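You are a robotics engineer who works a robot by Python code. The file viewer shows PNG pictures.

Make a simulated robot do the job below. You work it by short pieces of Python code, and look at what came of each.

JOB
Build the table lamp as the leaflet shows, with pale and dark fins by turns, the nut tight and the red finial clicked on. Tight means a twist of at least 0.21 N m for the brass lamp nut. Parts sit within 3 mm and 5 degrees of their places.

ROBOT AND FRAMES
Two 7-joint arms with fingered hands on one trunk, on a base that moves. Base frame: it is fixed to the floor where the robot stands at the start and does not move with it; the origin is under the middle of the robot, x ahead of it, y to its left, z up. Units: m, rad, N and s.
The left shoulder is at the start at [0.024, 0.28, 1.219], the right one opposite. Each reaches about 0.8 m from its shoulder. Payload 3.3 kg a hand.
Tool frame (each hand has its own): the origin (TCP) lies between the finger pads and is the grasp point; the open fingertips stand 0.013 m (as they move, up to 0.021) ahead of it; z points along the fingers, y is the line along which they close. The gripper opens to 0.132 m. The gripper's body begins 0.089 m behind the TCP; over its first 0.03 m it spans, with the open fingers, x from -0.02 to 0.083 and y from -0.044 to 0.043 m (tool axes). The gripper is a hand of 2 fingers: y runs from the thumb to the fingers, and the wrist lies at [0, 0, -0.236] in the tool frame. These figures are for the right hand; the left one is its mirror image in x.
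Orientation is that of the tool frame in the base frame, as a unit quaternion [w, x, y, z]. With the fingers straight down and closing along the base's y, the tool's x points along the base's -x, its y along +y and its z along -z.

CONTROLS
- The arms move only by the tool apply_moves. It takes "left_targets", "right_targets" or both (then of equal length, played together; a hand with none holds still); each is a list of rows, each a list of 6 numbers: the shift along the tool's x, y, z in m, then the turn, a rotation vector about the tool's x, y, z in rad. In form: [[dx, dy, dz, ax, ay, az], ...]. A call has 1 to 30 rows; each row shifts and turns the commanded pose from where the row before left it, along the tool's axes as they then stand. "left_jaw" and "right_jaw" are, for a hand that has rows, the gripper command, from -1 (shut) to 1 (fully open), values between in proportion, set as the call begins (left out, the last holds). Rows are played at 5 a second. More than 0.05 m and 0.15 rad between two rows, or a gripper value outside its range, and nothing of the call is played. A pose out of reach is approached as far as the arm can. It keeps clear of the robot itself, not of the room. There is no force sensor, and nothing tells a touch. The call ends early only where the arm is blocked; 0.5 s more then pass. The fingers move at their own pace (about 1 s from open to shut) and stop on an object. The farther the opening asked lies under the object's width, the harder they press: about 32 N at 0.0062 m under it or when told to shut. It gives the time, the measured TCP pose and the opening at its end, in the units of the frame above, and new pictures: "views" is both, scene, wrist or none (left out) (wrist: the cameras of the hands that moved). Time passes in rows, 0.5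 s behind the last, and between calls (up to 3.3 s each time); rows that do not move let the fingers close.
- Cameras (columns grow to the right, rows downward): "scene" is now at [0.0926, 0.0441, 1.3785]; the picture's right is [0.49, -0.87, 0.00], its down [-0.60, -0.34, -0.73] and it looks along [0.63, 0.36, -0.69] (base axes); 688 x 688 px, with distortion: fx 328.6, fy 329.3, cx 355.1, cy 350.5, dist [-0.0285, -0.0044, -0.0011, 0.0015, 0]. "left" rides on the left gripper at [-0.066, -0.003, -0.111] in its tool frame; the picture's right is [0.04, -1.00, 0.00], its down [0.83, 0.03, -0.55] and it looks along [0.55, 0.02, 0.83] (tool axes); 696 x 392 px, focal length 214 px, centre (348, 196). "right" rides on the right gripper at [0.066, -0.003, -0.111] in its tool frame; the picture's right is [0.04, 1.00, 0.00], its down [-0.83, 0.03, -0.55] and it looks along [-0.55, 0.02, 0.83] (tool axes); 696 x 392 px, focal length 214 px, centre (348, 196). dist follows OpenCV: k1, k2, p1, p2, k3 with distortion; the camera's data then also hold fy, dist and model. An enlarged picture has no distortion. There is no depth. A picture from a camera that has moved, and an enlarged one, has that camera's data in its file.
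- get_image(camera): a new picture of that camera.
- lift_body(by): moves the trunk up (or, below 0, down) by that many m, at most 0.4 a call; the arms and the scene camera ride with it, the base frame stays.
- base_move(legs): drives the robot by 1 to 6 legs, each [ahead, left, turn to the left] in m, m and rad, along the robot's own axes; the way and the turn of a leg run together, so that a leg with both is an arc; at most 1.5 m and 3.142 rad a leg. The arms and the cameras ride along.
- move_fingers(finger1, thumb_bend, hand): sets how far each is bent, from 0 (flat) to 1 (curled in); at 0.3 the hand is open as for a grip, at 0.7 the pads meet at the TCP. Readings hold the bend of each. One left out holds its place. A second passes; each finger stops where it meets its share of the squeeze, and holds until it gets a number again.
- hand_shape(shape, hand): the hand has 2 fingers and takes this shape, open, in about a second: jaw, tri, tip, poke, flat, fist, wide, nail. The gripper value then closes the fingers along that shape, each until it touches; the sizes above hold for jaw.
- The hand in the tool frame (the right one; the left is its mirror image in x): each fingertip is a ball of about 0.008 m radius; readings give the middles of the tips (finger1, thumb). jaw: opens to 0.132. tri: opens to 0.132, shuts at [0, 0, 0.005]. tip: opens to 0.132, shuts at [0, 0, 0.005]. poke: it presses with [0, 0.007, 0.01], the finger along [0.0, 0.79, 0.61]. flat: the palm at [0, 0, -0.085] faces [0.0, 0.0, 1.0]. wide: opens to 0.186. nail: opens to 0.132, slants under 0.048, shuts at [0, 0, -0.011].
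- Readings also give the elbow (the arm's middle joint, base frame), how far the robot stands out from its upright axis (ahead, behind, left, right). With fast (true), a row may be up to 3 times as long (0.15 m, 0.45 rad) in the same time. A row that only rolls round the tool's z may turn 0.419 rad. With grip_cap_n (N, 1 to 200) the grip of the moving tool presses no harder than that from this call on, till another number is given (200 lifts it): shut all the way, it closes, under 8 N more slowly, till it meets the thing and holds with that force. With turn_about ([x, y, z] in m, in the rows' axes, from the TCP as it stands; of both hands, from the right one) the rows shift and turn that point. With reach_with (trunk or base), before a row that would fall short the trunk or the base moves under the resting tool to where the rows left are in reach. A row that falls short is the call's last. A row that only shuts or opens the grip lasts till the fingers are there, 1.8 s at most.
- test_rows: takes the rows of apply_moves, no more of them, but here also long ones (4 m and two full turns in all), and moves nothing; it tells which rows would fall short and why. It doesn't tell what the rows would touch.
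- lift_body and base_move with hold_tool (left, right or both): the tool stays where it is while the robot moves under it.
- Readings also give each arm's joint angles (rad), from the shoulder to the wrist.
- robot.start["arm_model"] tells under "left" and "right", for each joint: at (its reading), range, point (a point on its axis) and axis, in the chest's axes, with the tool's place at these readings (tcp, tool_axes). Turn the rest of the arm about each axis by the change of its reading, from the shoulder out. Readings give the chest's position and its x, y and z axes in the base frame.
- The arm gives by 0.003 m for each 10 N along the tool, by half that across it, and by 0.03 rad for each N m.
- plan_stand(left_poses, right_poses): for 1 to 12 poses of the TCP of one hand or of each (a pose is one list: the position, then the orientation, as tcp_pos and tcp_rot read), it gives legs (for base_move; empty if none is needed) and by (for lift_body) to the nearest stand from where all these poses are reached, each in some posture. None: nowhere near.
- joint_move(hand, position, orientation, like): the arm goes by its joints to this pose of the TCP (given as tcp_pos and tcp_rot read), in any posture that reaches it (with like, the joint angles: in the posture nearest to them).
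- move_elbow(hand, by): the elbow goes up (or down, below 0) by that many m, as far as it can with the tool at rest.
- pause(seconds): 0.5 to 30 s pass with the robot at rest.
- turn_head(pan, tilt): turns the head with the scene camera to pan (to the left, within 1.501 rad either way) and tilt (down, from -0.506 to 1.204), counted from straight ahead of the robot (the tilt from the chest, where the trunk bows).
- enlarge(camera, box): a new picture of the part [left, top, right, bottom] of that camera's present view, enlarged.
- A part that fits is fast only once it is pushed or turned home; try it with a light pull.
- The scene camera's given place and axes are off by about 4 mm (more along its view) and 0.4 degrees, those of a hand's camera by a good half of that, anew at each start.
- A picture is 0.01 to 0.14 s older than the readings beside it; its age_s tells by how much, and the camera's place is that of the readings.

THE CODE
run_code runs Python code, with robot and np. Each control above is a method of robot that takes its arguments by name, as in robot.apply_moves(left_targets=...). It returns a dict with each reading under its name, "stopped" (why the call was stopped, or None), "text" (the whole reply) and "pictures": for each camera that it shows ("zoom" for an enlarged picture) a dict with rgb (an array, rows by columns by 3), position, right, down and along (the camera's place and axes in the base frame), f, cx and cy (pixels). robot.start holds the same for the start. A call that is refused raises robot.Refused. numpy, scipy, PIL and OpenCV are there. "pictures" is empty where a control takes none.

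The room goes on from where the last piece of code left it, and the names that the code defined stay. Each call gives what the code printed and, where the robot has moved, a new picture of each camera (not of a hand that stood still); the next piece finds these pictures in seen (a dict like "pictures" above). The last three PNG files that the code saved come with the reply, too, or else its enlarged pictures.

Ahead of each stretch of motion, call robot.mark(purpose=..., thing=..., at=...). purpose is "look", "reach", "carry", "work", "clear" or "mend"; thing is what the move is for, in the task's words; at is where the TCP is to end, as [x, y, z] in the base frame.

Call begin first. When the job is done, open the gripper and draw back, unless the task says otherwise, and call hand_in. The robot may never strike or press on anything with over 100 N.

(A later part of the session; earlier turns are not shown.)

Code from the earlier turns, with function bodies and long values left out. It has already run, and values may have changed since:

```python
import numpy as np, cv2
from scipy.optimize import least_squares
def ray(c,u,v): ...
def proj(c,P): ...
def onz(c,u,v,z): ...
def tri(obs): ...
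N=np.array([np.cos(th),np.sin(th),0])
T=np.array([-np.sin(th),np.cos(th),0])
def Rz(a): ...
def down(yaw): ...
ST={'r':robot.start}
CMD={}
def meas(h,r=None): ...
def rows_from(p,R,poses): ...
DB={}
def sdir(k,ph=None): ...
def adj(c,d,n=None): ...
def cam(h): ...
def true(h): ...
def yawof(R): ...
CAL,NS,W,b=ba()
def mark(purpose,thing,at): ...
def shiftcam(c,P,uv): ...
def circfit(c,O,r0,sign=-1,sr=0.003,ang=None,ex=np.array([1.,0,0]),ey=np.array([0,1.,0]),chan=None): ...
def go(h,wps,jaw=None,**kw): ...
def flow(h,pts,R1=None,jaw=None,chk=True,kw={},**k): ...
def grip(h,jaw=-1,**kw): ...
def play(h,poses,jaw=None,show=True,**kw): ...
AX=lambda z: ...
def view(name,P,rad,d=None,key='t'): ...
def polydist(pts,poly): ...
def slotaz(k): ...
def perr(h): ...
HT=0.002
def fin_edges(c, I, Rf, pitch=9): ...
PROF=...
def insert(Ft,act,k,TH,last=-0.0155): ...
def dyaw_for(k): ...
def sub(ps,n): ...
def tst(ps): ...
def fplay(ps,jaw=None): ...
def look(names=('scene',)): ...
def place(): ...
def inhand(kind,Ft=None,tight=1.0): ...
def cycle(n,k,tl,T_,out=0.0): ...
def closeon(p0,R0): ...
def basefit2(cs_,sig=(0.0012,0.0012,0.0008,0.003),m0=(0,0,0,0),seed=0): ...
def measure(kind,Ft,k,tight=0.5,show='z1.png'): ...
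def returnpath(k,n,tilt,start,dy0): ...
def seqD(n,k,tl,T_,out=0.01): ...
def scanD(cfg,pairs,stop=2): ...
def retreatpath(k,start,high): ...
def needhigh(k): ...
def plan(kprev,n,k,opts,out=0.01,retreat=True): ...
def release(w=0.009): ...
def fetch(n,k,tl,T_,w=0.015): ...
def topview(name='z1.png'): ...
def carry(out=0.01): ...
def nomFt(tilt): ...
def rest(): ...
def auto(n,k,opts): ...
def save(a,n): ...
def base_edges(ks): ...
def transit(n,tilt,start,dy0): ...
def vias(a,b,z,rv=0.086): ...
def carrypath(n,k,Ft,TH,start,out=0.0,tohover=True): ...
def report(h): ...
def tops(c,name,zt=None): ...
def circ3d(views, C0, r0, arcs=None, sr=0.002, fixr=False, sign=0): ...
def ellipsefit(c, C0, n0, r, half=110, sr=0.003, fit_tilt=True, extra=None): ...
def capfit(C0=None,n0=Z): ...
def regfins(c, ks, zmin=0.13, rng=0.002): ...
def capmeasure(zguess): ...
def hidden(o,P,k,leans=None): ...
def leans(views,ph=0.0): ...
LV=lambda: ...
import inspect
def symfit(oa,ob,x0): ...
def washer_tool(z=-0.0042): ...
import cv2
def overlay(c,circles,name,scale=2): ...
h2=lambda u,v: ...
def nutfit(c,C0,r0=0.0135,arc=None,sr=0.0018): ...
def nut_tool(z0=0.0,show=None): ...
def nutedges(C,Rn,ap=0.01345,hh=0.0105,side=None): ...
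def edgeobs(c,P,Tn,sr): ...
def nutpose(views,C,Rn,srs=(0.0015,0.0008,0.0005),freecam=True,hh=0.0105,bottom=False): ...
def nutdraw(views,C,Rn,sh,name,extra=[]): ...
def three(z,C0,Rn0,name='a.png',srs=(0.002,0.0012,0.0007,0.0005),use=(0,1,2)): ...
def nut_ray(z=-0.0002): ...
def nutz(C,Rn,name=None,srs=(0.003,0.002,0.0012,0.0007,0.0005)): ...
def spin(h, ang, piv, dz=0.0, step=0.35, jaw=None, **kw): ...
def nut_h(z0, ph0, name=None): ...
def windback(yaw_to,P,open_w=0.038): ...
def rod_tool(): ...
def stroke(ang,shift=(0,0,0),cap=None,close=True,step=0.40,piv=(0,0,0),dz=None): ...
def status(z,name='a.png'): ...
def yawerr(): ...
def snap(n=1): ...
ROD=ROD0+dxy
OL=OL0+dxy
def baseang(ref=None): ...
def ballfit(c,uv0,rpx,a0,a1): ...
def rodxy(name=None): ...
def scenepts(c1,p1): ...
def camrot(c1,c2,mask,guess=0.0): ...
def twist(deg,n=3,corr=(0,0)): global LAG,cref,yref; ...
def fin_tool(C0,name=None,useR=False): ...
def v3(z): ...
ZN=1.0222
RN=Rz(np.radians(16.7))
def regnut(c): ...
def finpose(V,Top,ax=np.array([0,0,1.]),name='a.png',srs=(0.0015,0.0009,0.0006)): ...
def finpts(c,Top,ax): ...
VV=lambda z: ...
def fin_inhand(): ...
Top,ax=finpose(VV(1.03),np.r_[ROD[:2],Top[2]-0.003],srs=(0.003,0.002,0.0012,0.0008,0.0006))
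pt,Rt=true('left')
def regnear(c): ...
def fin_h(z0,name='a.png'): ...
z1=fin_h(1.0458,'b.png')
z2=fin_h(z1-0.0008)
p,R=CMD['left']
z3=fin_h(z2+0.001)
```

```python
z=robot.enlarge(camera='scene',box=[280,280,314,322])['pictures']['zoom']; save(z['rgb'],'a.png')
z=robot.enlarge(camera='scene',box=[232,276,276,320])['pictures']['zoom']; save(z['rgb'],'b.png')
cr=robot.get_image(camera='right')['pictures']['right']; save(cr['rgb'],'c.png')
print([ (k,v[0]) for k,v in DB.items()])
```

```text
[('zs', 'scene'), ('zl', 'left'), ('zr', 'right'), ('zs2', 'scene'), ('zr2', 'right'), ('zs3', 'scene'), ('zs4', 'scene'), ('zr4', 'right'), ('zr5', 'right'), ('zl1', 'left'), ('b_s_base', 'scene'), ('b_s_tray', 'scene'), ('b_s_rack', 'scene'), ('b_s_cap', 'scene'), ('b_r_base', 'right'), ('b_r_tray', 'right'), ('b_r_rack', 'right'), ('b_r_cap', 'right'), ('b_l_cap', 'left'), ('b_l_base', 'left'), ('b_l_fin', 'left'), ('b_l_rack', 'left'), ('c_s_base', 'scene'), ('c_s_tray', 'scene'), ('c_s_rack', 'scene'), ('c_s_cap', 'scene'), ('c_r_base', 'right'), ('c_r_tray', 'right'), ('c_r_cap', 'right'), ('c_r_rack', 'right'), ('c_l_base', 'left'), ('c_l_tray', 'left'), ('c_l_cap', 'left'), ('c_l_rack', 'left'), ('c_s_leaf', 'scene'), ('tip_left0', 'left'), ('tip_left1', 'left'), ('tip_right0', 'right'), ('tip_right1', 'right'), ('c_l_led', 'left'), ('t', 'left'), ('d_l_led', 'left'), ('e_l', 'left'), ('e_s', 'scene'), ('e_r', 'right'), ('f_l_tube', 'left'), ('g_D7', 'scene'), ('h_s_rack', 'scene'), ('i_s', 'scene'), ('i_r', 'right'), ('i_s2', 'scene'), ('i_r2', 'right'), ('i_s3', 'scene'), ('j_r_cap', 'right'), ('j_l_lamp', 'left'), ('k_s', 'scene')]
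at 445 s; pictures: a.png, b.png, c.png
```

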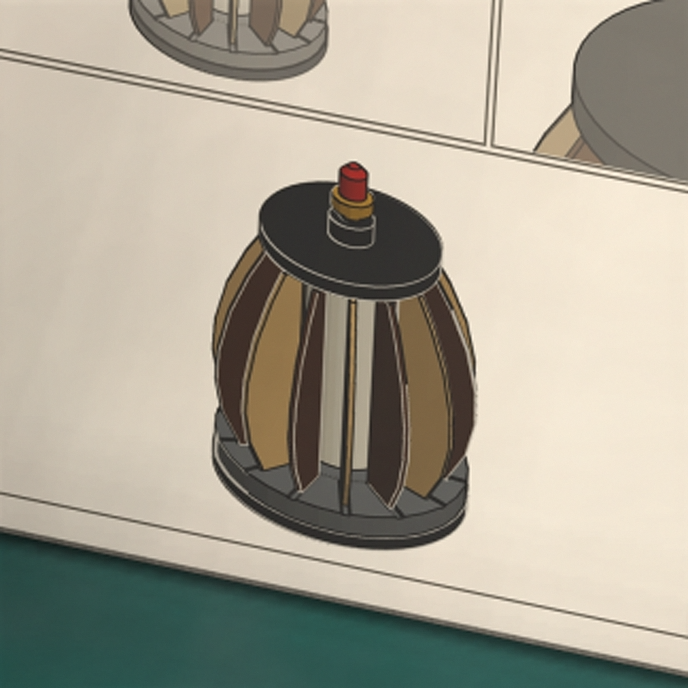

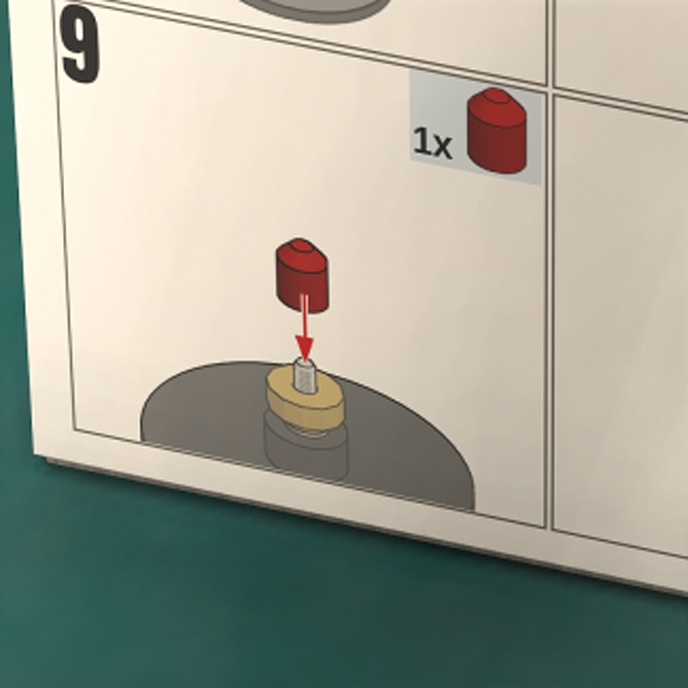

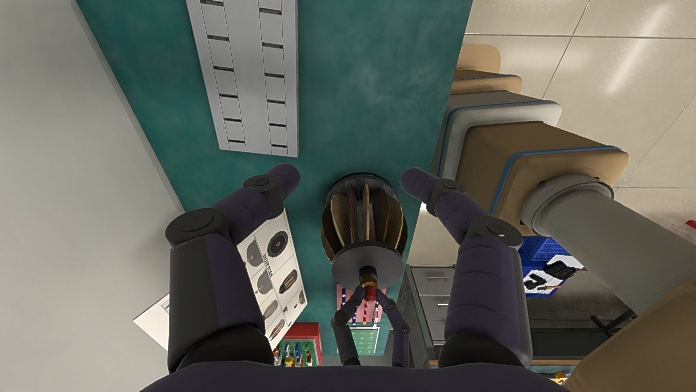

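```python
z=robot.enlarge(camera='scene',box=[290,285,305,300])['pictures']['zoom']; print(z['f'],z['rgb'].shape)
im=z['rgb']; save(im,'a.png')
z2=DB['c_s_leaf'][1]; print(z2['rgb'].shape,z2['f'])
crop=cv2.resize(np.ascontiguousarray(im[150:250,300:400]),None,fx=9,fy=9,interpolation=cv2.INTER_CUBIC); save(crop,'b.png')
```

```text
4388.9 (688, 688, 3)
(688, 688, 3) 1107.5
at 445 s; pictures: a.png, b.png
```

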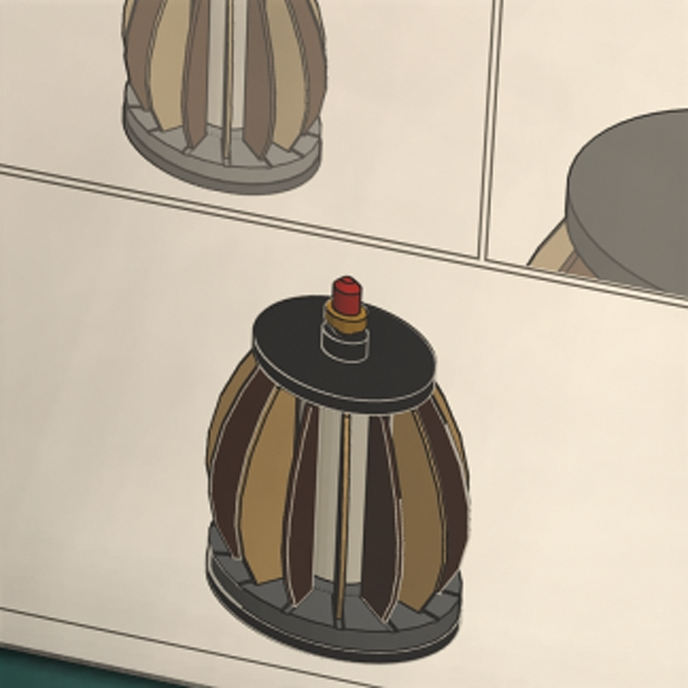

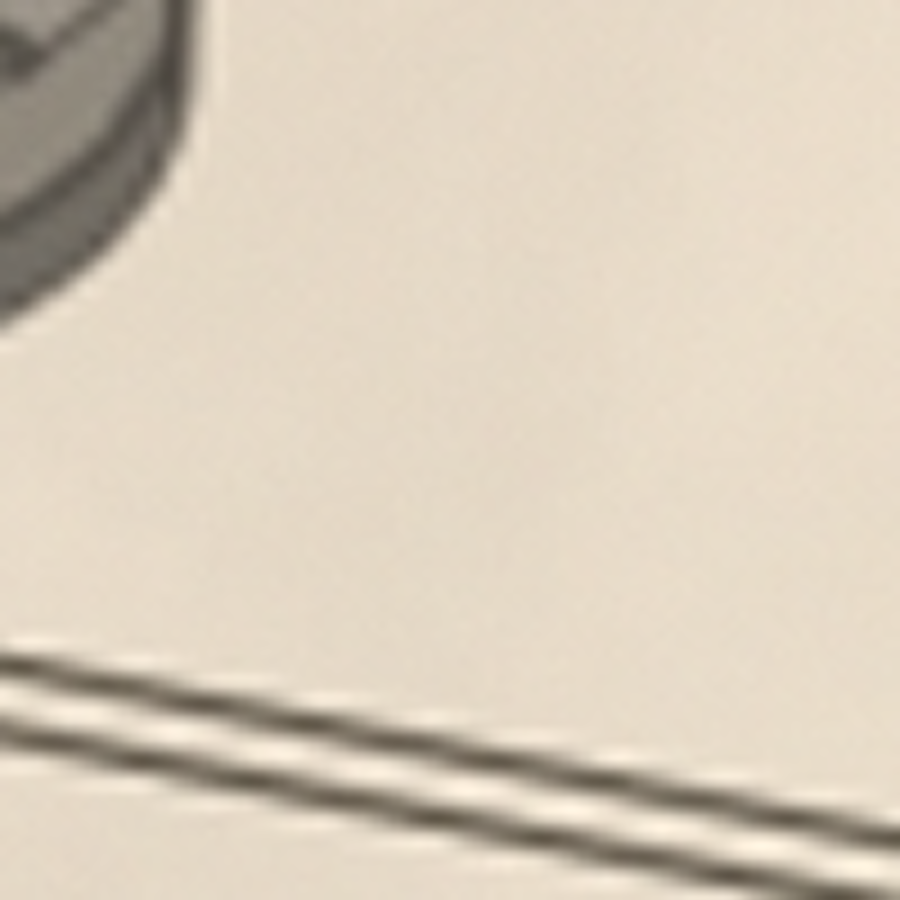

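```python
crop=cv2.resize(np.ascontiguousarray(im[268:378,295:395]),None,fx=9,fy=9,interpolation=cv2.INTER_CUBIC); save(crop,'b.png')
print(im[272:366,346].astype(int).sum(1))
```

```text
[656 643 618 464 244 135 209 272 244 208 168 155 194 250 263 257 256 255 262 259 220 155 138 181 215 217 216 214 217 217 214 215 215 210 211 211 209 214 215
 214 219 196 143 150 258 341 312 244 194 179 209 266 291 275 274 276 273 274 278 293 266 201 135 122 134 133 144 134 132 244 390 366 202  95 124 140 141 140
 142 142 139 143 141 138 136 132 144 158 236 349 345 216 112 126]
at 445 s; pictures: b.png
```

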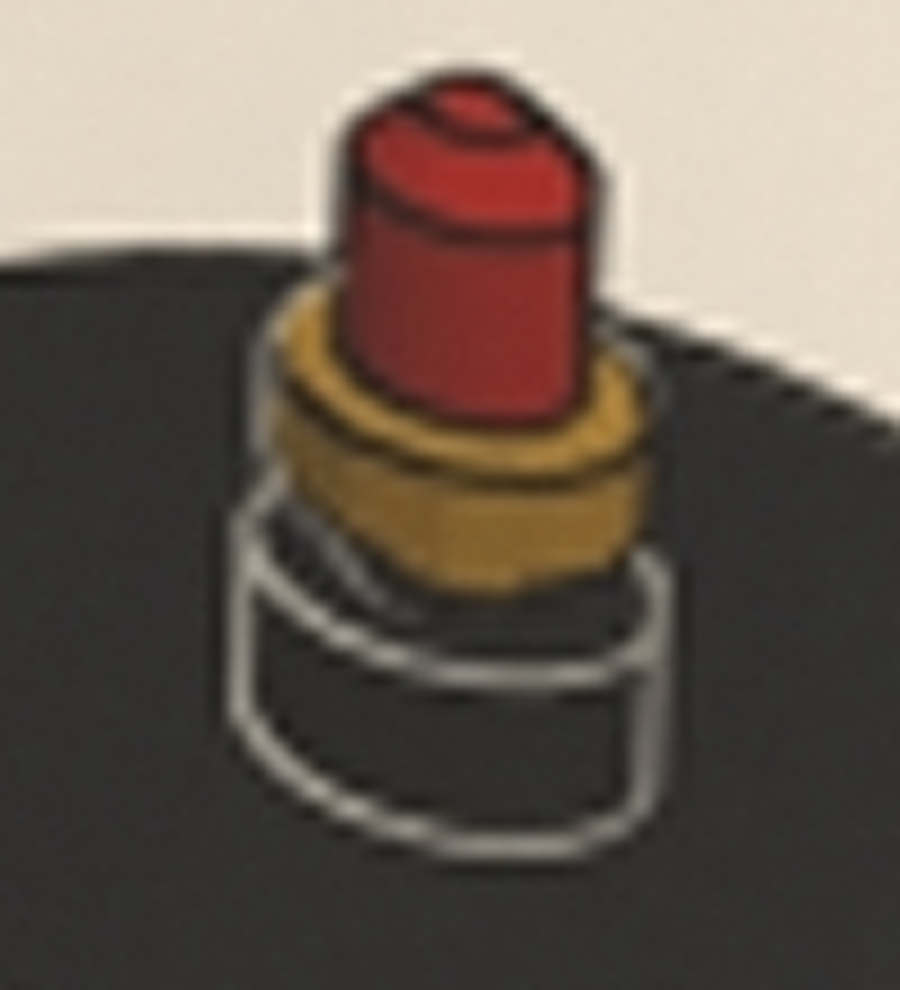

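```python
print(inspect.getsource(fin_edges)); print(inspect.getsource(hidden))
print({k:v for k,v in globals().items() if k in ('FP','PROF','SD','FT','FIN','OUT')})
print([round(np.degrees(slotaz(k))%360,1) for k in range(14)])
leans(LV())
```

```text
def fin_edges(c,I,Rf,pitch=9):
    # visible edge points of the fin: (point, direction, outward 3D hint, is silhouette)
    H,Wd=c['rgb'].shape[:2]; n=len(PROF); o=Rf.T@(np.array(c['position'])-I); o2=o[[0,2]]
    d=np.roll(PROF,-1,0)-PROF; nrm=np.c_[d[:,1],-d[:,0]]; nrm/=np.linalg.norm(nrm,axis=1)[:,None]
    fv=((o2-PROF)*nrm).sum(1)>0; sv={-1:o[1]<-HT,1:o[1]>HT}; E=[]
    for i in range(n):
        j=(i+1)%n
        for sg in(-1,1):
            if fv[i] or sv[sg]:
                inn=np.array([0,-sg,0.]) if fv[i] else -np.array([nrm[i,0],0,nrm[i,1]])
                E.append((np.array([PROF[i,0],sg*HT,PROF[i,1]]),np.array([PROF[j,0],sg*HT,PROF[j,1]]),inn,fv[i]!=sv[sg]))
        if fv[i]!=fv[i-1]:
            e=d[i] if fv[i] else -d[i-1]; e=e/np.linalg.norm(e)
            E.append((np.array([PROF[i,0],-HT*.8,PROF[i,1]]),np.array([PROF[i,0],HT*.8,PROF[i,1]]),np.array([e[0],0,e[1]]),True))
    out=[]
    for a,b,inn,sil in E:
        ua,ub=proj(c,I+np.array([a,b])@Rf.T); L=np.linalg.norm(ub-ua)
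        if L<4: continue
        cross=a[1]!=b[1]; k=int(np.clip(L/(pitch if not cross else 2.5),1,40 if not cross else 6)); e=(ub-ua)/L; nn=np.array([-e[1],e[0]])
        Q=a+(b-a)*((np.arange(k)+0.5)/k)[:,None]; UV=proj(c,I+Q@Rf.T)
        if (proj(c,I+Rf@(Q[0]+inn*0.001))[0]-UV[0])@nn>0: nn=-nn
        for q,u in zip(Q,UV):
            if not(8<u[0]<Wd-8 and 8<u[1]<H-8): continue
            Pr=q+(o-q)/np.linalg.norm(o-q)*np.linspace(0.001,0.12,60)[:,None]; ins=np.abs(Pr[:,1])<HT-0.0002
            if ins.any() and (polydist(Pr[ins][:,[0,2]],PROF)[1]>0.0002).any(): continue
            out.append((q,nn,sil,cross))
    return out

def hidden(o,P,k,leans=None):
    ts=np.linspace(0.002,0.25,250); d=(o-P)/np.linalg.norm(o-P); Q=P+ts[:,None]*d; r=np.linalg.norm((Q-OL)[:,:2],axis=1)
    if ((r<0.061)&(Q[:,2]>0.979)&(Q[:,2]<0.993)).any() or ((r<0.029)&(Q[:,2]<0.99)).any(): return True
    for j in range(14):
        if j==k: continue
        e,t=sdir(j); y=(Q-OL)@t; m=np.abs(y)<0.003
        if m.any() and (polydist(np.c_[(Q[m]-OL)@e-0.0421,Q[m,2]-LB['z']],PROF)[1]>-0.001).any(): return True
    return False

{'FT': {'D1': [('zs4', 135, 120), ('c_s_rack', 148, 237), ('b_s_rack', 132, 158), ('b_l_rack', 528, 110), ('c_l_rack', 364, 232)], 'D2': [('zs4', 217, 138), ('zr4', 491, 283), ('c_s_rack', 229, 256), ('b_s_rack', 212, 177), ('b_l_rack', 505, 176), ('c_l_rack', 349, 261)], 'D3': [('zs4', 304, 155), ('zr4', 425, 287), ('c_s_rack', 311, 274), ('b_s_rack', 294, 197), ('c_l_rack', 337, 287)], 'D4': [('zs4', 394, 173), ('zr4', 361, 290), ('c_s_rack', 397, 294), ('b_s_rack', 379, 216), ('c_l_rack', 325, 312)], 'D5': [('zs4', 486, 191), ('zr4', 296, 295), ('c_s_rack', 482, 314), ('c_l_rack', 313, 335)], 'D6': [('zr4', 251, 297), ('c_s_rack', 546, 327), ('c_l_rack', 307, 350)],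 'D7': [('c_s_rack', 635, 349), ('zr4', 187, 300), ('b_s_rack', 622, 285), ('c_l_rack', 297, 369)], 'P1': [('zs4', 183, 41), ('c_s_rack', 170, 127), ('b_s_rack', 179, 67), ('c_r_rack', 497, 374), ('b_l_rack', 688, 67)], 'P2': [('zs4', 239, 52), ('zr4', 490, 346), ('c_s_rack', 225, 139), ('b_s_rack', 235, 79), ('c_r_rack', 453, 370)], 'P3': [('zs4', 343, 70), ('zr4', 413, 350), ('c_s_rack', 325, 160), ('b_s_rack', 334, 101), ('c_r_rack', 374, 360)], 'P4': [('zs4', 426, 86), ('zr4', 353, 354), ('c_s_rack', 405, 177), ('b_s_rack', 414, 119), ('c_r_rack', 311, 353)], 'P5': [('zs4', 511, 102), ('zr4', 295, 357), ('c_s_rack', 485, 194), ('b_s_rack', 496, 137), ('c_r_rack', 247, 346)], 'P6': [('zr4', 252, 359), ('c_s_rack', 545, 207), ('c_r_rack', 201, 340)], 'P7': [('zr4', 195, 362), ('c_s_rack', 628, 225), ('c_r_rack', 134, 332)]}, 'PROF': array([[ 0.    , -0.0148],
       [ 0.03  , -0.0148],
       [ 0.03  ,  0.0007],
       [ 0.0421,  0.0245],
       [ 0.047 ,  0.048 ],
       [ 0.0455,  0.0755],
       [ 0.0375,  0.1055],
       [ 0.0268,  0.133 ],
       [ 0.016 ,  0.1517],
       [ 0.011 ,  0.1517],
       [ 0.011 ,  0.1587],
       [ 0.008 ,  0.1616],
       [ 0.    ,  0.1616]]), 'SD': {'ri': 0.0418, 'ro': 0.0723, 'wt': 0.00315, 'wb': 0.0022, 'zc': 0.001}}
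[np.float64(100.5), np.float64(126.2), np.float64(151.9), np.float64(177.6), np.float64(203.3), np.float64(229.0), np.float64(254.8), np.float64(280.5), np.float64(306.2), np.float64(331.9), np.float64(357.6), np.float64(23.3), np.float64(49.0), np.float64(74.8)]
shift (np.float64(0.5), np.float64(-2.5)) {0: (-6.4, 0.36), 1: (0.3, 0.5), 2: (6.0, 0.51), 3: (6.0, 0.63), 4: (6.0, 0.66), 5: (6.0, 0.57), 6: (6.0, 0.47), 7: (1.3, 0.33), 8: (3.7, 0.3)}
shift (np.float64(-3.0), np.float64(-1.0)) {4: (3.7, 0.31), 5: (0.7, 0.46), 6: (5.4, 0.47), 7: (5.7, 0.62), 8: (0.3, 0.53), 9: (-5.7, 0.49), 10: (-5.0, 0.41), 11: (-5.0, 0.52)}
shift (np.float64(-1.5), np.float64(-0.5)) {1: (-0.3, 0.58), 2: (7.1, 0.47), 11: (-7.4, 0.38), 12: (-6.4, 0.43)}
at 445 s; pictures: 2408_zoom.png, 2410_zoom.png, 2412_zoom.png
```

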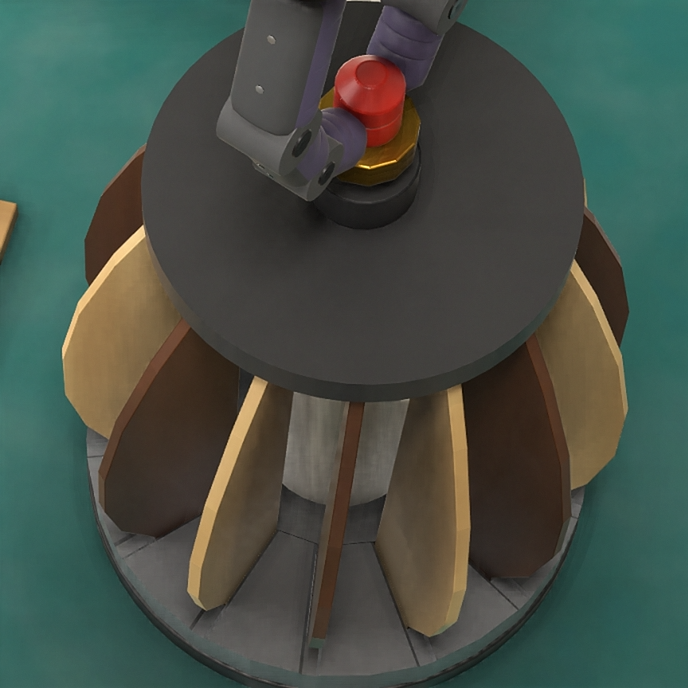

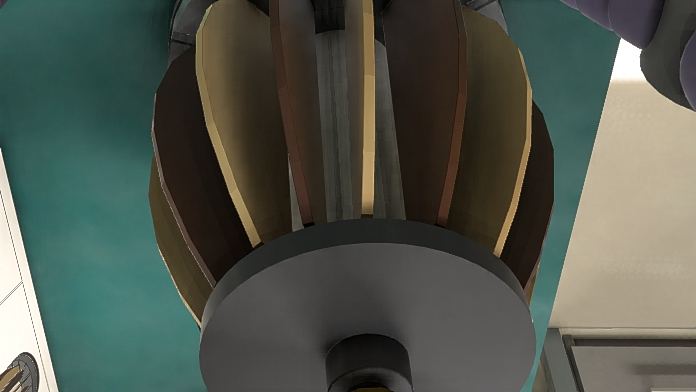

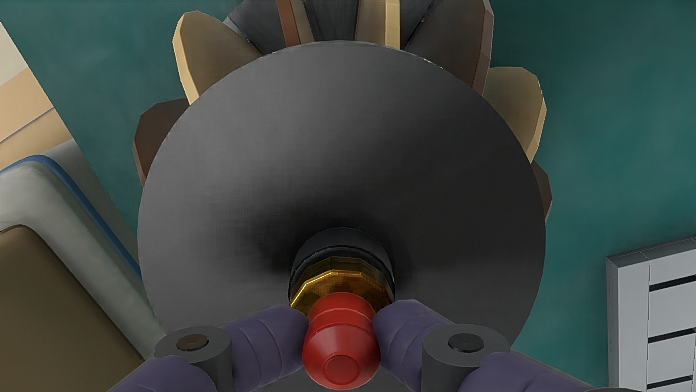

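```python
cs_=adj(cam('scene'),CAL['scene'])
BR=onz(cs_,389,337,0.802); BL=onz(cs_,233,307,0.802); print('BR',BR@N,BR@T,'BL',BL@N,BL@T)
o,d=ray(cs_,411,208); TR=o+d*((BR-o)@T)/(d@T); print('TR',TR@N,TR@T,TR[2],np.degrees(np.arctan2((TR-BR)@N,TR[2]-BR[2])), 'lamp',ROD@N,ROD@T)
ZP=0.945; LEAN={k:+1 for k in (2,3,4,5,6,7)}; LEAN.update({k:-1 for k in (9,10,11,12,13,0)})
def tippose(k,r_,l,tip,z=ZP,dyaw=0.0):
    e,t=sdir(k); R=down(slotaz(k)+np.sign(tip[1])*np.pi/2+dyaw); P=AX(z)+r_*e+l*t; return P-R@np.array(tip),R
def nudge(k,tip,lt=0.0105,l0=0.019):
    s=LEAN[k]; f=lambda r_,l:tippose(k,r_,s*l,tip)
    return [f(0.083,l0),f(0.075,l0),f(0.072,l0-0.001),f(0.072,0.0150),f(0.072,(0.0150+lt)/2),f(0.072,lt),f(0.072,lt),f(0.075,0.015),f(0.084,0.017),f(0.092,0.017)]
def arc(k0,k1,tip,l0=0.019):
    (p0,R0),(p1,R1)=tippose(k0,0.092,LEAN[k0]*0.017,tip),tippose(k1,0.092,LEAN[k1]*l0,tip)
    t0,t1=p0+R0@np.array(tip),p1+R1@np.array(tip); dy=(yawof(R1)-yawof(R0)+np.pi)%(2*np.pi)-np.pi; n=int(np.ceil(abs(dy)/0.125)); out=[]
    a0=np.arctan2(*(t0-ROD)[1::-1]); da=(np.arctan2(*(t1-ROD)[1::-1])-a0+np.pi)%(2*np.pi)-np.pi; r0=np.linalg.norm((t0-ROD)[:2])
    for x in np.arange(1,n+1)/n:
        R=Rz(dy*x)@R0; r_=r0+0.003*np.sin(np.pi*x); P=AX(ZP)+r_*np.array([np.cos(a0+da*x),np.sin(a0+da*x),0]); out.append((P-R@np.array(tip),R))
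    return out
F1=[0.0002,0.0735,0.005]; TH=[0.0002,-0.074,0.005]
for h,ks,tip in (('left',[11,12,13,0,2,3],F1),('right',[10,9,7,6,5,4],F1),('right',[10,9,7,6,5,4],TH)):
    p,R=CMD[h]; ps=[tippose(ks[0],0.10,0,tip,z=1.09)]+[tippose(k,0.072,LEAN[k]*0.012,tip) for k in ks]
    if h=='left': ps=[(p+[0,0,0.05],R)]+ps
    print(h,tip,[round(np.degrees(yawof(x[1]))) for x in ps]); print(robot.test_rows(**{h+'_targets':rows_from(p,R,ps)})['text'][:700])
save(cs_['rgb'][300:460,300:440],'a.png')
```

```text
BR 0.7634648457525902 0.2777430891431382 BL 0.7408466506485079 0.6997138319600197
TR 0.7972691962926329 0.2777430891431382 1.1381840817283806 5.741967769659643 lamp 0.5687479480741943 0.27737229775410804
left [0.0002, 0.0735, 0.005] [85, 113, 113, 139, 165, -170, -118, -92]
left hand would fall short: row 2, 3, 4, 8 (row 2: the arm would meet the robot's body; short by 0.078 m and 0.227 rad; another posture of the arm reaches the last pose; with reach_with the robot looks for a place from which the rows are in reach)
left fingertips at the last pose, as now bent (base frame): [[0.35, 0.403, 0.945], [0.322, 0.404, 0.946]]
right [0.0002, 0.0735, 0.005] [88, 88, 62, 10, -15, -41, -67]
right hand would fall short: row 1, 2, 3, 7 (row 1: the arm would meet the robot's body; short by 0.066 m and 0.07 rad; the last pose is in reach with the trunk moved by -0.25 m; with reach_with the robot looks for a place from which the rows are in reach)
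right fingertips at the last pose, as now bent (base frame): [[0.388, 0.356, 0.944], [0.317, 0.325, 0.946]]
right [0.0002, -0.074, 0.005] [-92, -92, -118, -170, 165, 139, 113]
right hand would fall short: row 1, 2, 3, 7 (row 1: the arm would meet the robot's body; short by 0.063 m and 0.785 rad; the last pose is in reach with the trunk moved by -0.2 m; with reach_with the robot looks for a place from which the rows are in reach)
right fingertips at the last pose, as now bent (base frame): [[0.318, 0.326, 0.944], [0.388, 0.356, 0.946]]
at 445 s; pictures: scene, a.png
```

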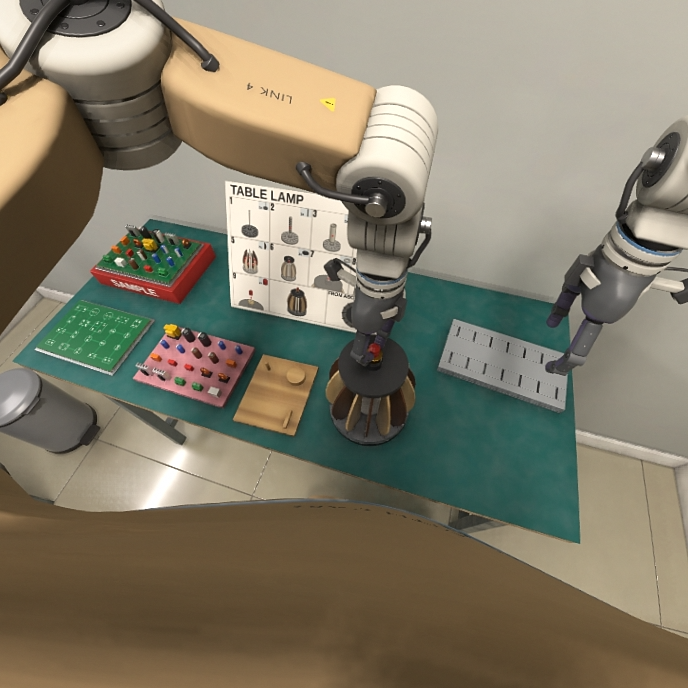

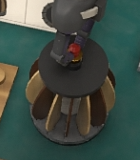

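```python
cr_=adj(cam('right'),CAL['right'])
TR,e=tri([(cs_,411,208),(cr_,134,320)]); print('TR',TR@N,TR@T,TR[2],e,np.degrees(np.arctan2((TR-BR)@N,TR[2]-BR[2])))
def tippose(k,r_,l,tip,z=ZP,beta=0.0):
    e,t=sdir(k); R=down(slotaz(k)+LEAN[k]*np.radians(beta)+np.sign(tip[1])*np.pi/2); P=AX(z)+r_*e+l*t; return P-R@np.array(tip),R
def reach(h,poses):
    p,R=CMD[h]; y=yawof(R); ps=[]
    for q,Rq in poses: ps.append((q,Rq))
    t=robot.test_rows(**{h+'_targets':rows_from(p,R,ps)})['text']; return 'ok' if 'every row is in reach' in t else t.split('\n')[0][27:150]
for h,ks in (('left',[0,13,12,11,10,2,3,4,5,6,7]),('right',[11,10,9,7,6,5,4])):
    for k in ks:
        out=[]
        for beta in (-40,0,45,80):
            best=None
            for tip in (F1,TH):
                q,Rq=tippose(k,0.08,LEAN[k]*0.015,tip,beta=beta); dy=abs((yawof(Rq)-np.radians(105)+np.pi)%(2*np.pi)-np.pi)
                if best is None or dy<best[0]: best=(dy,q,Rq)
            _,q,Rq=best; out.append((beta,q[:2].round(3).tolist(),reach(h,[(q,Rq)])[:70]))
        print(h,k,out)
save(cs_['rgb'][300:460,300:440],'a.png')
```

```text
TR 0.9034493011928599 0.28831637729094456 1.0661309319434171 [0.0011, 0.0011] 27.922753369764838
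left 0 [(-40, [0.425, 0.539], 'ok'), (0, [0.469, 0.564], 'ok'), (45, [0.524, 0.552], 'ok'), (80, [0.551, 0.517], 'ok')]
left 13 [(-40, [0.487, 0.551], 'ok'), (0, [0.537, 0.554], 'ok'), (45, [0.581, 0.52], 'ok'), (80, [0.591, 0.477], " row 1 (row 1: the arm would meet the robot's body; short by 0.021 m a")]
left 12 [(-40, [0.547, 0.534], 'ok'), (0, [0.594, 0.516], 'ok'), (45, [0.619, 0.466], " row 1 (row 1: the arm would meet the robot's body; short by 0.066 m a"), (80, [0.609, 0.423], " row 1 (row 1: the arm would meet the robot's body; short by 0.073 m a")]
left 11 [(-40, [0.594, 0.494], " row 1 (row 1: the arm would meet the robot's body; short by 0.014 m a"), (0, [0.629, 0.457], " row 1 (row 1: the arm would meet the robot's body; short by 0.08 m an"), (45, [0.63, 0.401], " row 1 (row 1: the arm would meet the robot's body; short by 0.101 m a"), (80, [0.602, 0.367], " row 1 (row 1: the arm would meet the robot's body; short by 0.093 m a")]
left 10 [(-40, [0.619, 0.437], " row 1 (row 1: the arm would meet the robot's body; short by 0.076 m a"), (0, [0.635, 0.389], " row 1 (row 1: the arm would meet the robot's body; short by 0.109 m a"), (45, [0.611, 0.338], " row 1 (row 1: the arm would meet the robot's body; short by 0.115 m a"), (80, [0.571, 0.318], " row 1 (row 1: the arm would meet the robot's body; short by 0.091 m a")]
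left 2 [(-40, [0.377, 0.503], 'ok'), (0, [0.339, 0.47], 'ok'), (45, [0.333, 0.413], 'ok'), (80, [0.358, 0.376], 'ok')]
left 3 [(-40, [0.347, 0.448], 'ok'), (0, [0.327, 0.402], 'ok'), (45, [0.347, 0.348], 'ok'), (80, [0.385, 0.326], 'ok')]
left 4 [(-40, [0.344, 0.386], 'ok'), (0, [0.346, 0.336], 'ok'), (45, [0.387, 0.296], " row 1 (row 1: the arm would meet the robot's body; short by 0.031 m a"), (80, [0.431, 0.293], " row 1 (row 1: the arm would meet the robot's body; short by 0.044 m a")]
left 5 [(-40, [0.368, 0.328], 'ok'), (0, [0.392, 0.284], " row 1 (row 1: the arm would meet the robot's body; short by 0.051 m a"), (45, [0.446, 0.266], " row 1 (row 1: the arm would meet the robot's body; short by 0.081 m a"), (80, [0.487, 0.283], " row 1 (row 1: the arm would meet the robot's body; short by 0.086 m a")]
left 6 [(-40, [0.414, 0.287], " row 1 (row 1: the arm would meet the robot's body; short by 0.053 m a"), (0, [0.456, 0.258], " row 1 (row 1: the arm would meet the robot's body; short by 0.093 m a"), (45, [0.512, 0.265], " row 1 (row 1: the arm would meet the robot's body; short by 0.111 m a"), (80, [0.542, 0.298], " row 1 (row 1: the arm would meet the robot's body; short by 0.096 m a")]
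left 7 [(-40, [0.475, 0.27], " row 1 (row 1: the arm would meet the robot's body; short by 0.087 m a"), (0, [0.524, 0.261], " row 1 (row 1: the arm would meet the robot's body; short by 0.111 m a"), (45, [0.572, 0.293], " row 1 (row 1: the arm would meet the robot's body; short by 0.117 m a"), (80, [0.585, 0.335], " row 1 (row 1: the arm would meet the robot's body; short by 0.094 m a")]
right 11 [(-40, [0.594, 0.494], ": row 1 (row 1: the arm would meet the robot's body; short by 0.144 m "), (0, [0.629, 0.457], ": row 1 (row 1: the arm would meet the robot's body; short by 0.117 m "), (45, [0.63, 0.401], ": row 1 (row 1: the arm would meet the robot's body; short by 0.063 m "), (80, [0.602, 0.367], ": row 1 (row 1: the arm would meet the robot's body; short by 0.017 m ")]
right 10 [(-40, [0.619, 0.437], ": row 1 (row 1: the arm would meet the robot's body; short by 0.092 m "), (0, [0.635, 0.389], ": row 1 (row 1: the arm would meet the robot's body; short by 0.052 m "), (45, [0.611, 0.338], 'ok'), (80, [0.571, 0.318], 'ok')]
right 9 [(-40, [0.617, 0.375], ": row 1 (row 1: the arm would meet the robot's body; short by 0.029 m "), (0, [0.61, 0.325], 'ok'), (45, [0.567, 0.289], 'ok'), (80, [0.522, 0.289], 'ok')]
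right 7 [(-40, [0.475, 0.27], 'ok'), (0, [0.524, 0.261], 'ok'), (45, [0.572, 0.293], 'ok'), (80, [0.585, 0.335], 'ok')]
right 6 [(-40, [0.414, 0.287], 'ok'), (0, [0.456, 0.258], 'ok'), (45, [0.512, 0.265], 'ok'), (80, [0.542, 0.298], 'ok')]
right 5 [(-40, [0.368, 0.328], 'ok'), (0, [0.392, 0.284], 'ok'), (45, [0.446, 0.266], 'ok'), (80, [0.487, 0.283], 'ok')]
right 4 [(-40, [0.344, 0.386], ": row 1 (row 1: the arm would meet the robot's body; short by 0.069 m "), (0, [0.346, 0.336], ": row 1 (row 1: the arm would meet the robot's body; short by 0.031 m "), (45, [0.387, 0.296], 'ok'), (80, [0.431, 0.293], 'ok')]
at 445 s; pictures: scene, a.png
```

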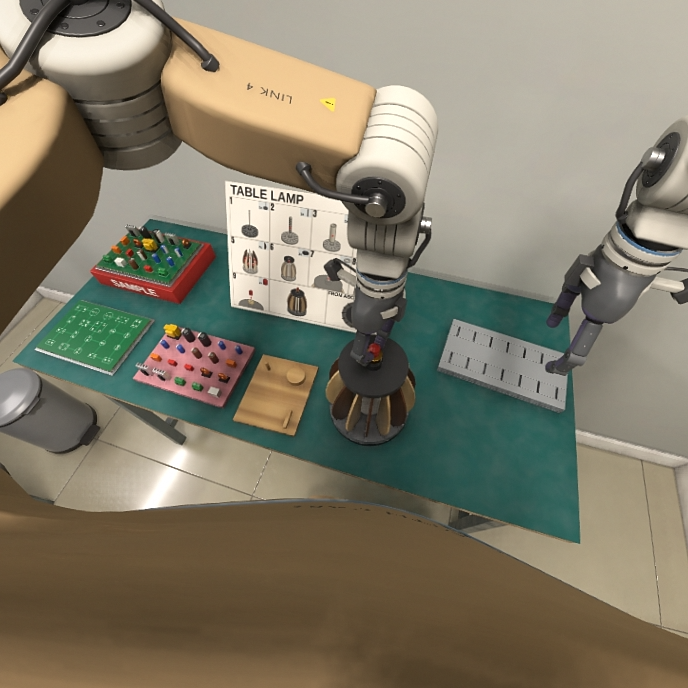

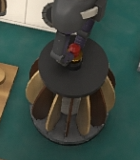

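```python
p,R=CMD['left']
mark('clear','red finial',[p[0],p[1],1.08])
grip('left',jaw=1.0)
print(ST['r']['left_fingertips']); z4=fin_h(z3,'b.png')
q,Rq=tippose(4,0.095,0.0205,TH,beta=-5)
mark('mend','fins',q)
e4=sdir(4)[0]
flow('left',[[p[0],p[1],1.085],[q[0]+0.01*e4[0],q[1]+0.01*e4[1],1.085],q],R1=Rq,rad=0.05,rot=(0.1,0.7),v0=0.01,v1=0.006)
pt,Rt=true('left')
a=view('left',pt+Rt@[0,-0.065,-0.02],0.045); save(a['rgb'],'a.png')
c=view('scene',pt+Rt@[0,-0.074,0.0],0.06); save(c['rgb'],'c.png')
```

```text
t 446.6 l [0.4825 0.4102 1.0371] w 0.1315 q [ 1.85 -0.08 -1.94  1.53 -1.19  0.28 -0.38]
   err [ 0.7 -0.5  0.7] [ 0.4 -1.2 -0. ] tips [[74.6, 4.8], [-74.8, 5.4]]
[[0.0002, 0.0746, 0.0048], [-0.0006, -0.0748, 0.0054]]
top above nut 22.9 foot above nut 1.9 side [0.39 0.15] 3.37 89
t 449.1 l [0.3332 0.3317 0.9493] w 0.1316 q [ 1.63 -0.3  -1.97  1.94 -1.16 -0.1   0.62]
   err [0.7 0.9 1.2] [ 0.7  1.1 -0.7] tips [[74.6, 4.8], [-74.8, 5.4]]
at 449 s; pictures: scene, left, b.png, a.png, c.png
```

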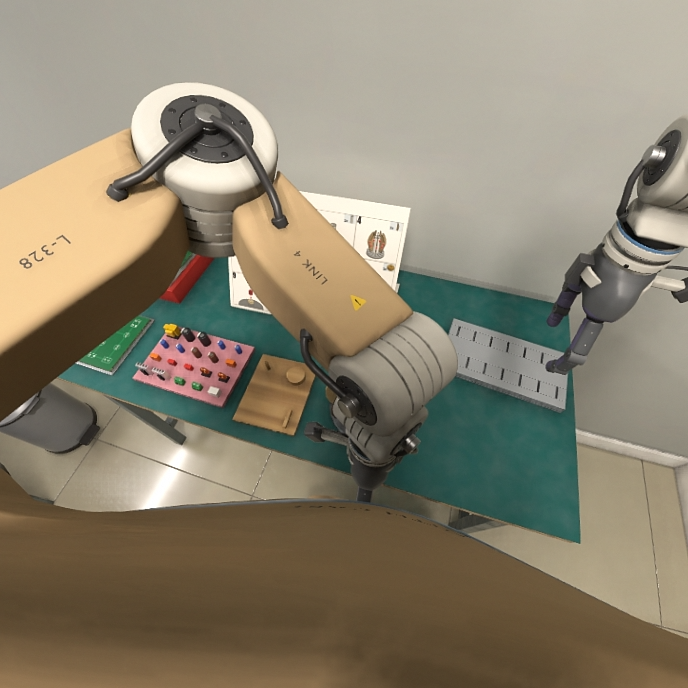

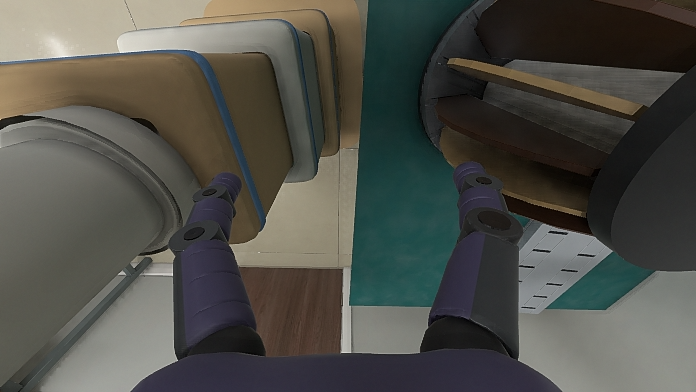

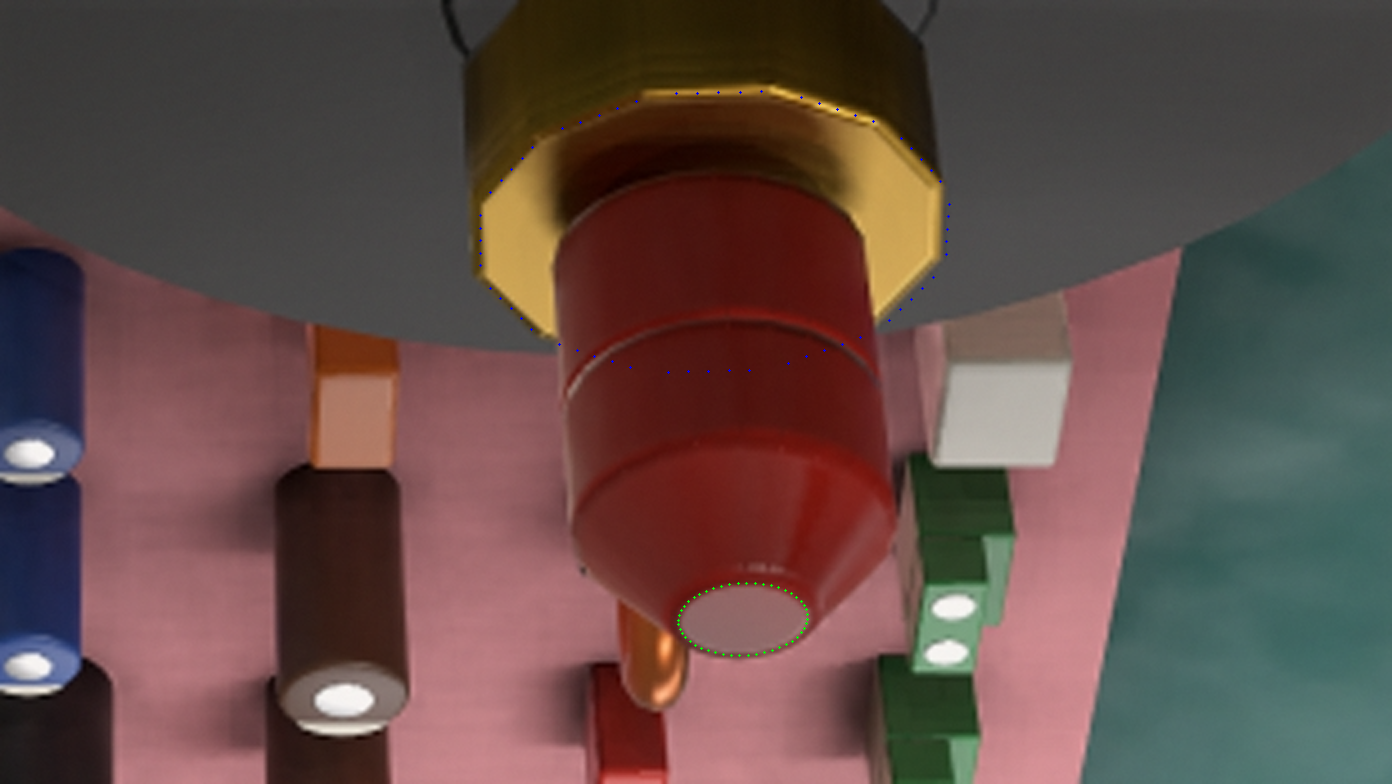

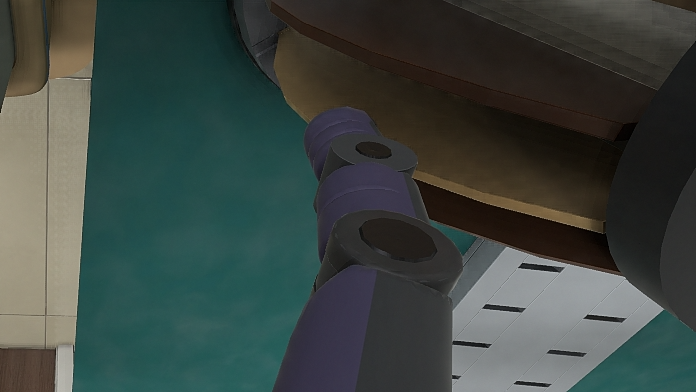

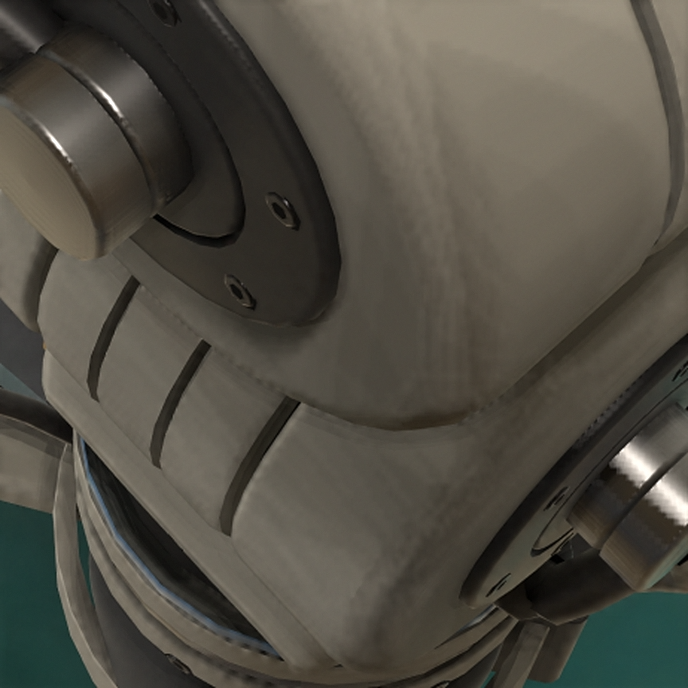

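```python
def onx(c,u,v,x):
    o,d=ray(c,u,v); o=Rt.T@(o-pt); d=Rt.T@d; return o+d*(x-o[0])/d[0]
for x in (-0.007,-0.009): print('distal',(onx(a,373,150,x)*1000).round(1))
for x in (-0.009,-0.011,-0.013): print('middle',(onx(a,397,238,x)*1000).round(1))
a2=view('left',pt+Rt@[0,0.065,-0.02],0.045); save(a2['rgb'],'a.png')
print('HT',HT)
leans([view('left',AX(0.93)+0.04*sdir(4)[0],0.07)])
```

```text
distal [ -7.  -72.3 -14. ]
distal [ -9.  -69.9 -17.3]
middle [ -9.  -58.4 -47. ]
middle [-11.  -56.5 -49.3]
middle [-13.  -54.5 -51.6]
HT 0.002
shift (np.float64(1.5), np.float64(1.0)) {3: (6.0, 0.62), 4: (6.0, 0.5), 5: (6.7, 0.46), 6: (7.4, 0.41)}
at 449 s; pictures: a.png
```

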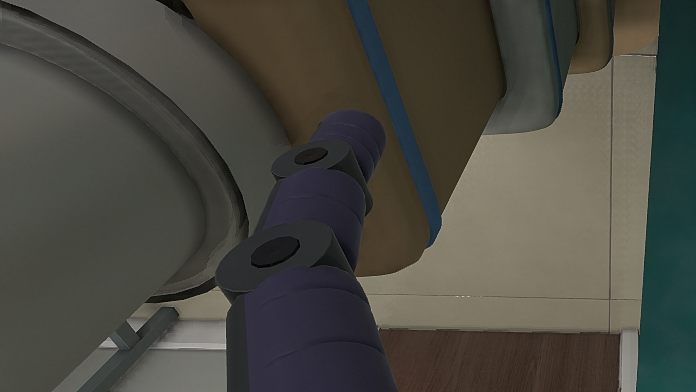

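```python
TH=[0.0,-0.0748,0.005]; F1=[0.0,0.0746,0.005]
def fingerpts(tip):
    sg=np.sign(tip[1]); K=np.array([[0,0.0747,0.005,0.008],[0,0.070,-0.0173,0.009],[0,0.0565,-0.0493,0.0108],[0,0.036,-0.09,0.0125]])
    t=np.linspace(0,3,46); Q=np.stack([np.interp(t,range(4),K[:,j]) for j in range(4)],1); Q[:,1]*=sg; return Q[:,:3],Q[:,3]
def findist(P,rad,k,slope):
    e,t=sdir(k); u=(P-OL)@e-0.0421; z=P[:,2]-OL[2]; y=(P-OL)@t-slope*(z+0.008)
    d2=polydist(np.c_[u,z],PROF)[0]; return (np.hypot(d2,np.maximum(np.abs(y)-HT,0))-rad).min()
def capdist(P,rad):
    r_=np.linalg.norm((P-ROD)[:,:2],axis=1); return (np.hypot(np.maximum(r_-0.061,0),np.maximum(np.abs(P[:,2]-0.986)-0.007,0))-rad).min()
SL=0.036; RP=0.072
def contact(k,tip,beta,slope):
    Q,rad=fingerpts(tip); s=LEAN[k]
    for l in np.arange(0.026,0.004,-0.0001):
        p,R=tippose(k,RP,s*l,tip,beta=beta)
        if findist(p+Q@R.T,rad,k,s*slope)<0: return l
def plan(k,tip,beta,state):
    Q,rad=fingerpts(tip); s=LEAN[k]; kn=(k+s)%14; l1=contact(k,tip,beta,SL); l0=contact(k,tip,beta,0.0)
    best=None
    for l in np.arange(l1,0.028,0.0005):
        d=[]
        for r_ in (RP,0.078,0.085):
            p,R=tippose(k,r_,s*l,tip,beta=beta); P=p+Q@R.T; d.append((findist(P,rad,k,s*SL),findist(P,rad,kn,state.get(kn,0)*SL),capdist(P,rad)))
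        d=np.min(d,0)
        if best is None or min(d[:2])>min(best[1][:2]): best=(l,d)
    p,R=tippose(k,RP,s*l0,tip,beta=beta)
    print(k,'beta',beta,'touch',round(l1*1000,1),'upright',round(l0*1000,1),'entry',round(best[0]*1000,1),'gaps',(best[1]*1000).round(1),'cap',round(capdist(p+Q@R.T,rad)*1000,1))
    return dict(k=k,tip=tip,beta=beta,l1=l1,l0=l0,le=best[0])
state=dict(LEAN); PL={}
for k,beta in ((4,-5),(3,0),(2,5),(0,0),(13,-5),(12,-25),(11,-50)):
    PL[k]=plan(k,TH,beta,state); state[k]=0
for k,beta in ((10,45),(9,20),(7,0),(6,0),(5,10)):
    PL[k]=plan(k,F1,beta,state); state[k]=0
for k in (12,11): print(k,reach('left',[tippose(k,r_,-0.02,TH,beta=PL[k]['beta']) for r_ in (0.093,0.072)]))
for k in (10,9,5): print(k,reach('right',[tippose(k,r_,LEAN[k]*0.012,F1,beta=PL[k]['beta']) for r_ in (0.093,0.072)]))
save(cs_['rgb'][300:460,300:440],'a.png')
```

```text
4 beta -5 touch 14.9 upright 10.1 entry 21.4 gaps [ 6.3  6.5 12.4] cap 10.4
3 beta 0 touch 14.8 upright 10.1 entry 18.8 gaps [ 3.9  4.2 11.9] cap 10.5
2 beta 5 touch 14.8 upright 10.0 entry 18.8 gaps [ 3.9  4.3 12. ] cap 10.5
0 beta 0 touch 14.9 upright 10.1 entry 21.4 gaps [ 6.4  6.5 12.5] cap 10.5
13 beta -5 touch 14.9 upright 10.1 entry 21.4 gaps [ 6.3  6.5 12.4] cap 10.4
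12 beta -25 touch 15.5 upright 10.6 entry 22.0 gaps [ 6.2  6.  11.3] cap 9.5
11 beta -50 touch 16.5 upright 11.5 entry 22.5 gaps [5.3 5.6 8.8] cap 7.4
10 beta 45 touch 14.5 upright 9.9 entry 21.0 gaps [ 6.4  6.7 11.8] cap 9.0
9 beta 20 touch 14.6 upright 10.0 entry 19.1 gaps [ 4.5  4.  12. ] cap 10.2
7 beta 0 touch 14.9 upright 10.1 entry 18.9 gaps [ 4.   4.1 11.8] cap 10.3
6 beta 0 touch 14.8 upright 10.0 entry 18.8 gaps [ 3.9  4.2 11.7] cap 10.3
5 beta 10 touch 14.6 upright 9.9 entry 18.6 gaps [ 3.9  4.3 11.9] cap 10.3
12 ok
11  row 1 (row 1: the arm would meet the robot's body; short by 0.014 m and 0.105 rad; another posture of the arm reaches the 
10 ok
9 ok
5 : row 1, 2 (row 1: the arm would meet the other arm; short by 0.009 m and 0.087 rad; the last pose is in reach with the tru
at 449 s; pictures: scene, a.png
```

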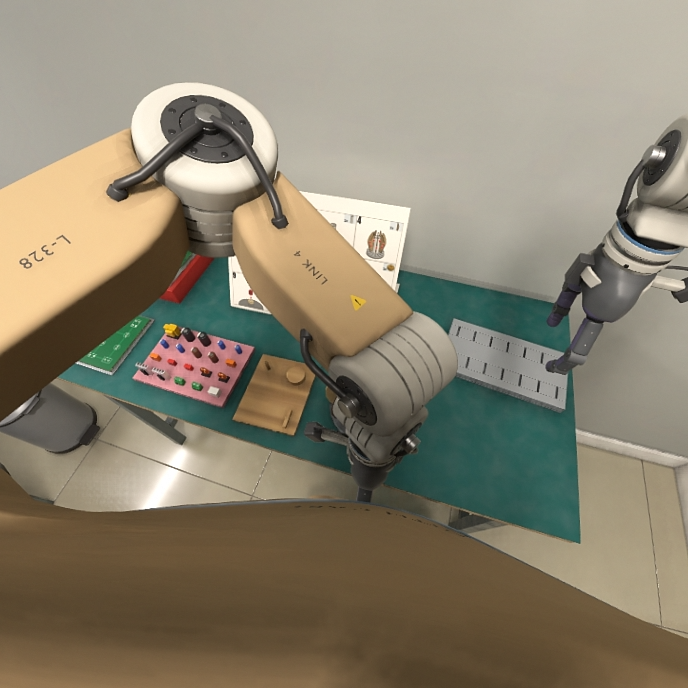

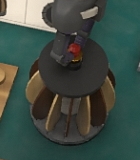

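```python
def pose(k,r_,l,d=np.zeros(3)):
    o=PL[k]; p,R=tippose(k,r_,LEAN[k]*l,o['tip'],beta=o['beta']); return p-d,R
def push_rows(k,d=np.zeros(3),extra=0.0):
    o=PL[k]; lt=o['l0']+0.0004-extra; la=o['l1']+0.0012
    return [pose(k,r_,l,d) for r_,l in ((0.084,o['le']),(0.076,o['le']),(0.0725,o['le']-0.001),(RP,la),(RP,la-(la-lt)*0.42),(RP,la-(la-lt)*0.78),(RP,lt))]
def out_rows(k,d=np.zeros(3)):
    o=PL[k]; return [pose(k,r_,l,d) for r_,l in ((0.073,o['l0']+0.003),(0.080,o['l0']+0.006),(0.090,o['l0']+0.006))]
def tipl(h,k):
    o=PL[k]; out=[]
    for p,R in (true(h),meas(h)):
        P=p+R@np.array(o['tip'])-OL; out.append((round(P@sdir(k)[0]*1000,1),round(LEAN[k]*(P@sdir(k)[1])*1000,1),round((P[2]+OL[2])*1000,1)))
    return out
d=perr('left')*0.5
play('left',push_rows(4,d),show='left'); report('left'); print(tipl('left',4))
a=view('left',AX(0.93)+0.045*sdir(4)[0],0.065); leans([a]); save(a['rgb'],'a.png')
```

```text
t 450.7 l [0.3479 0.3464 0.9506] w 0.1316 q [ 1.64 -0.24 -1.98  1.93 -1.15 -0.09  0.55]
   err [0.6 0.6 0.6] [-0.7 -1.5  0.9] tips [[74.6, 4.8], [-74.8, 5.4]]
[(np.float64(71.7), np.float64(10.2), np.float64(945.3)), (np.float64(73.7), np.float64(12.0), np.float64(945.6))]
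shift (np.float64(3.5), np.float64(-2.5)) {2: (5.4, 0.56), 3: (5.4, 0.63), 4: (1.0, 0.48), 5: (7.7, 0.35), 6: (3.7, 0.41)}
at 451 s; pictures: scene, left, a.png
```

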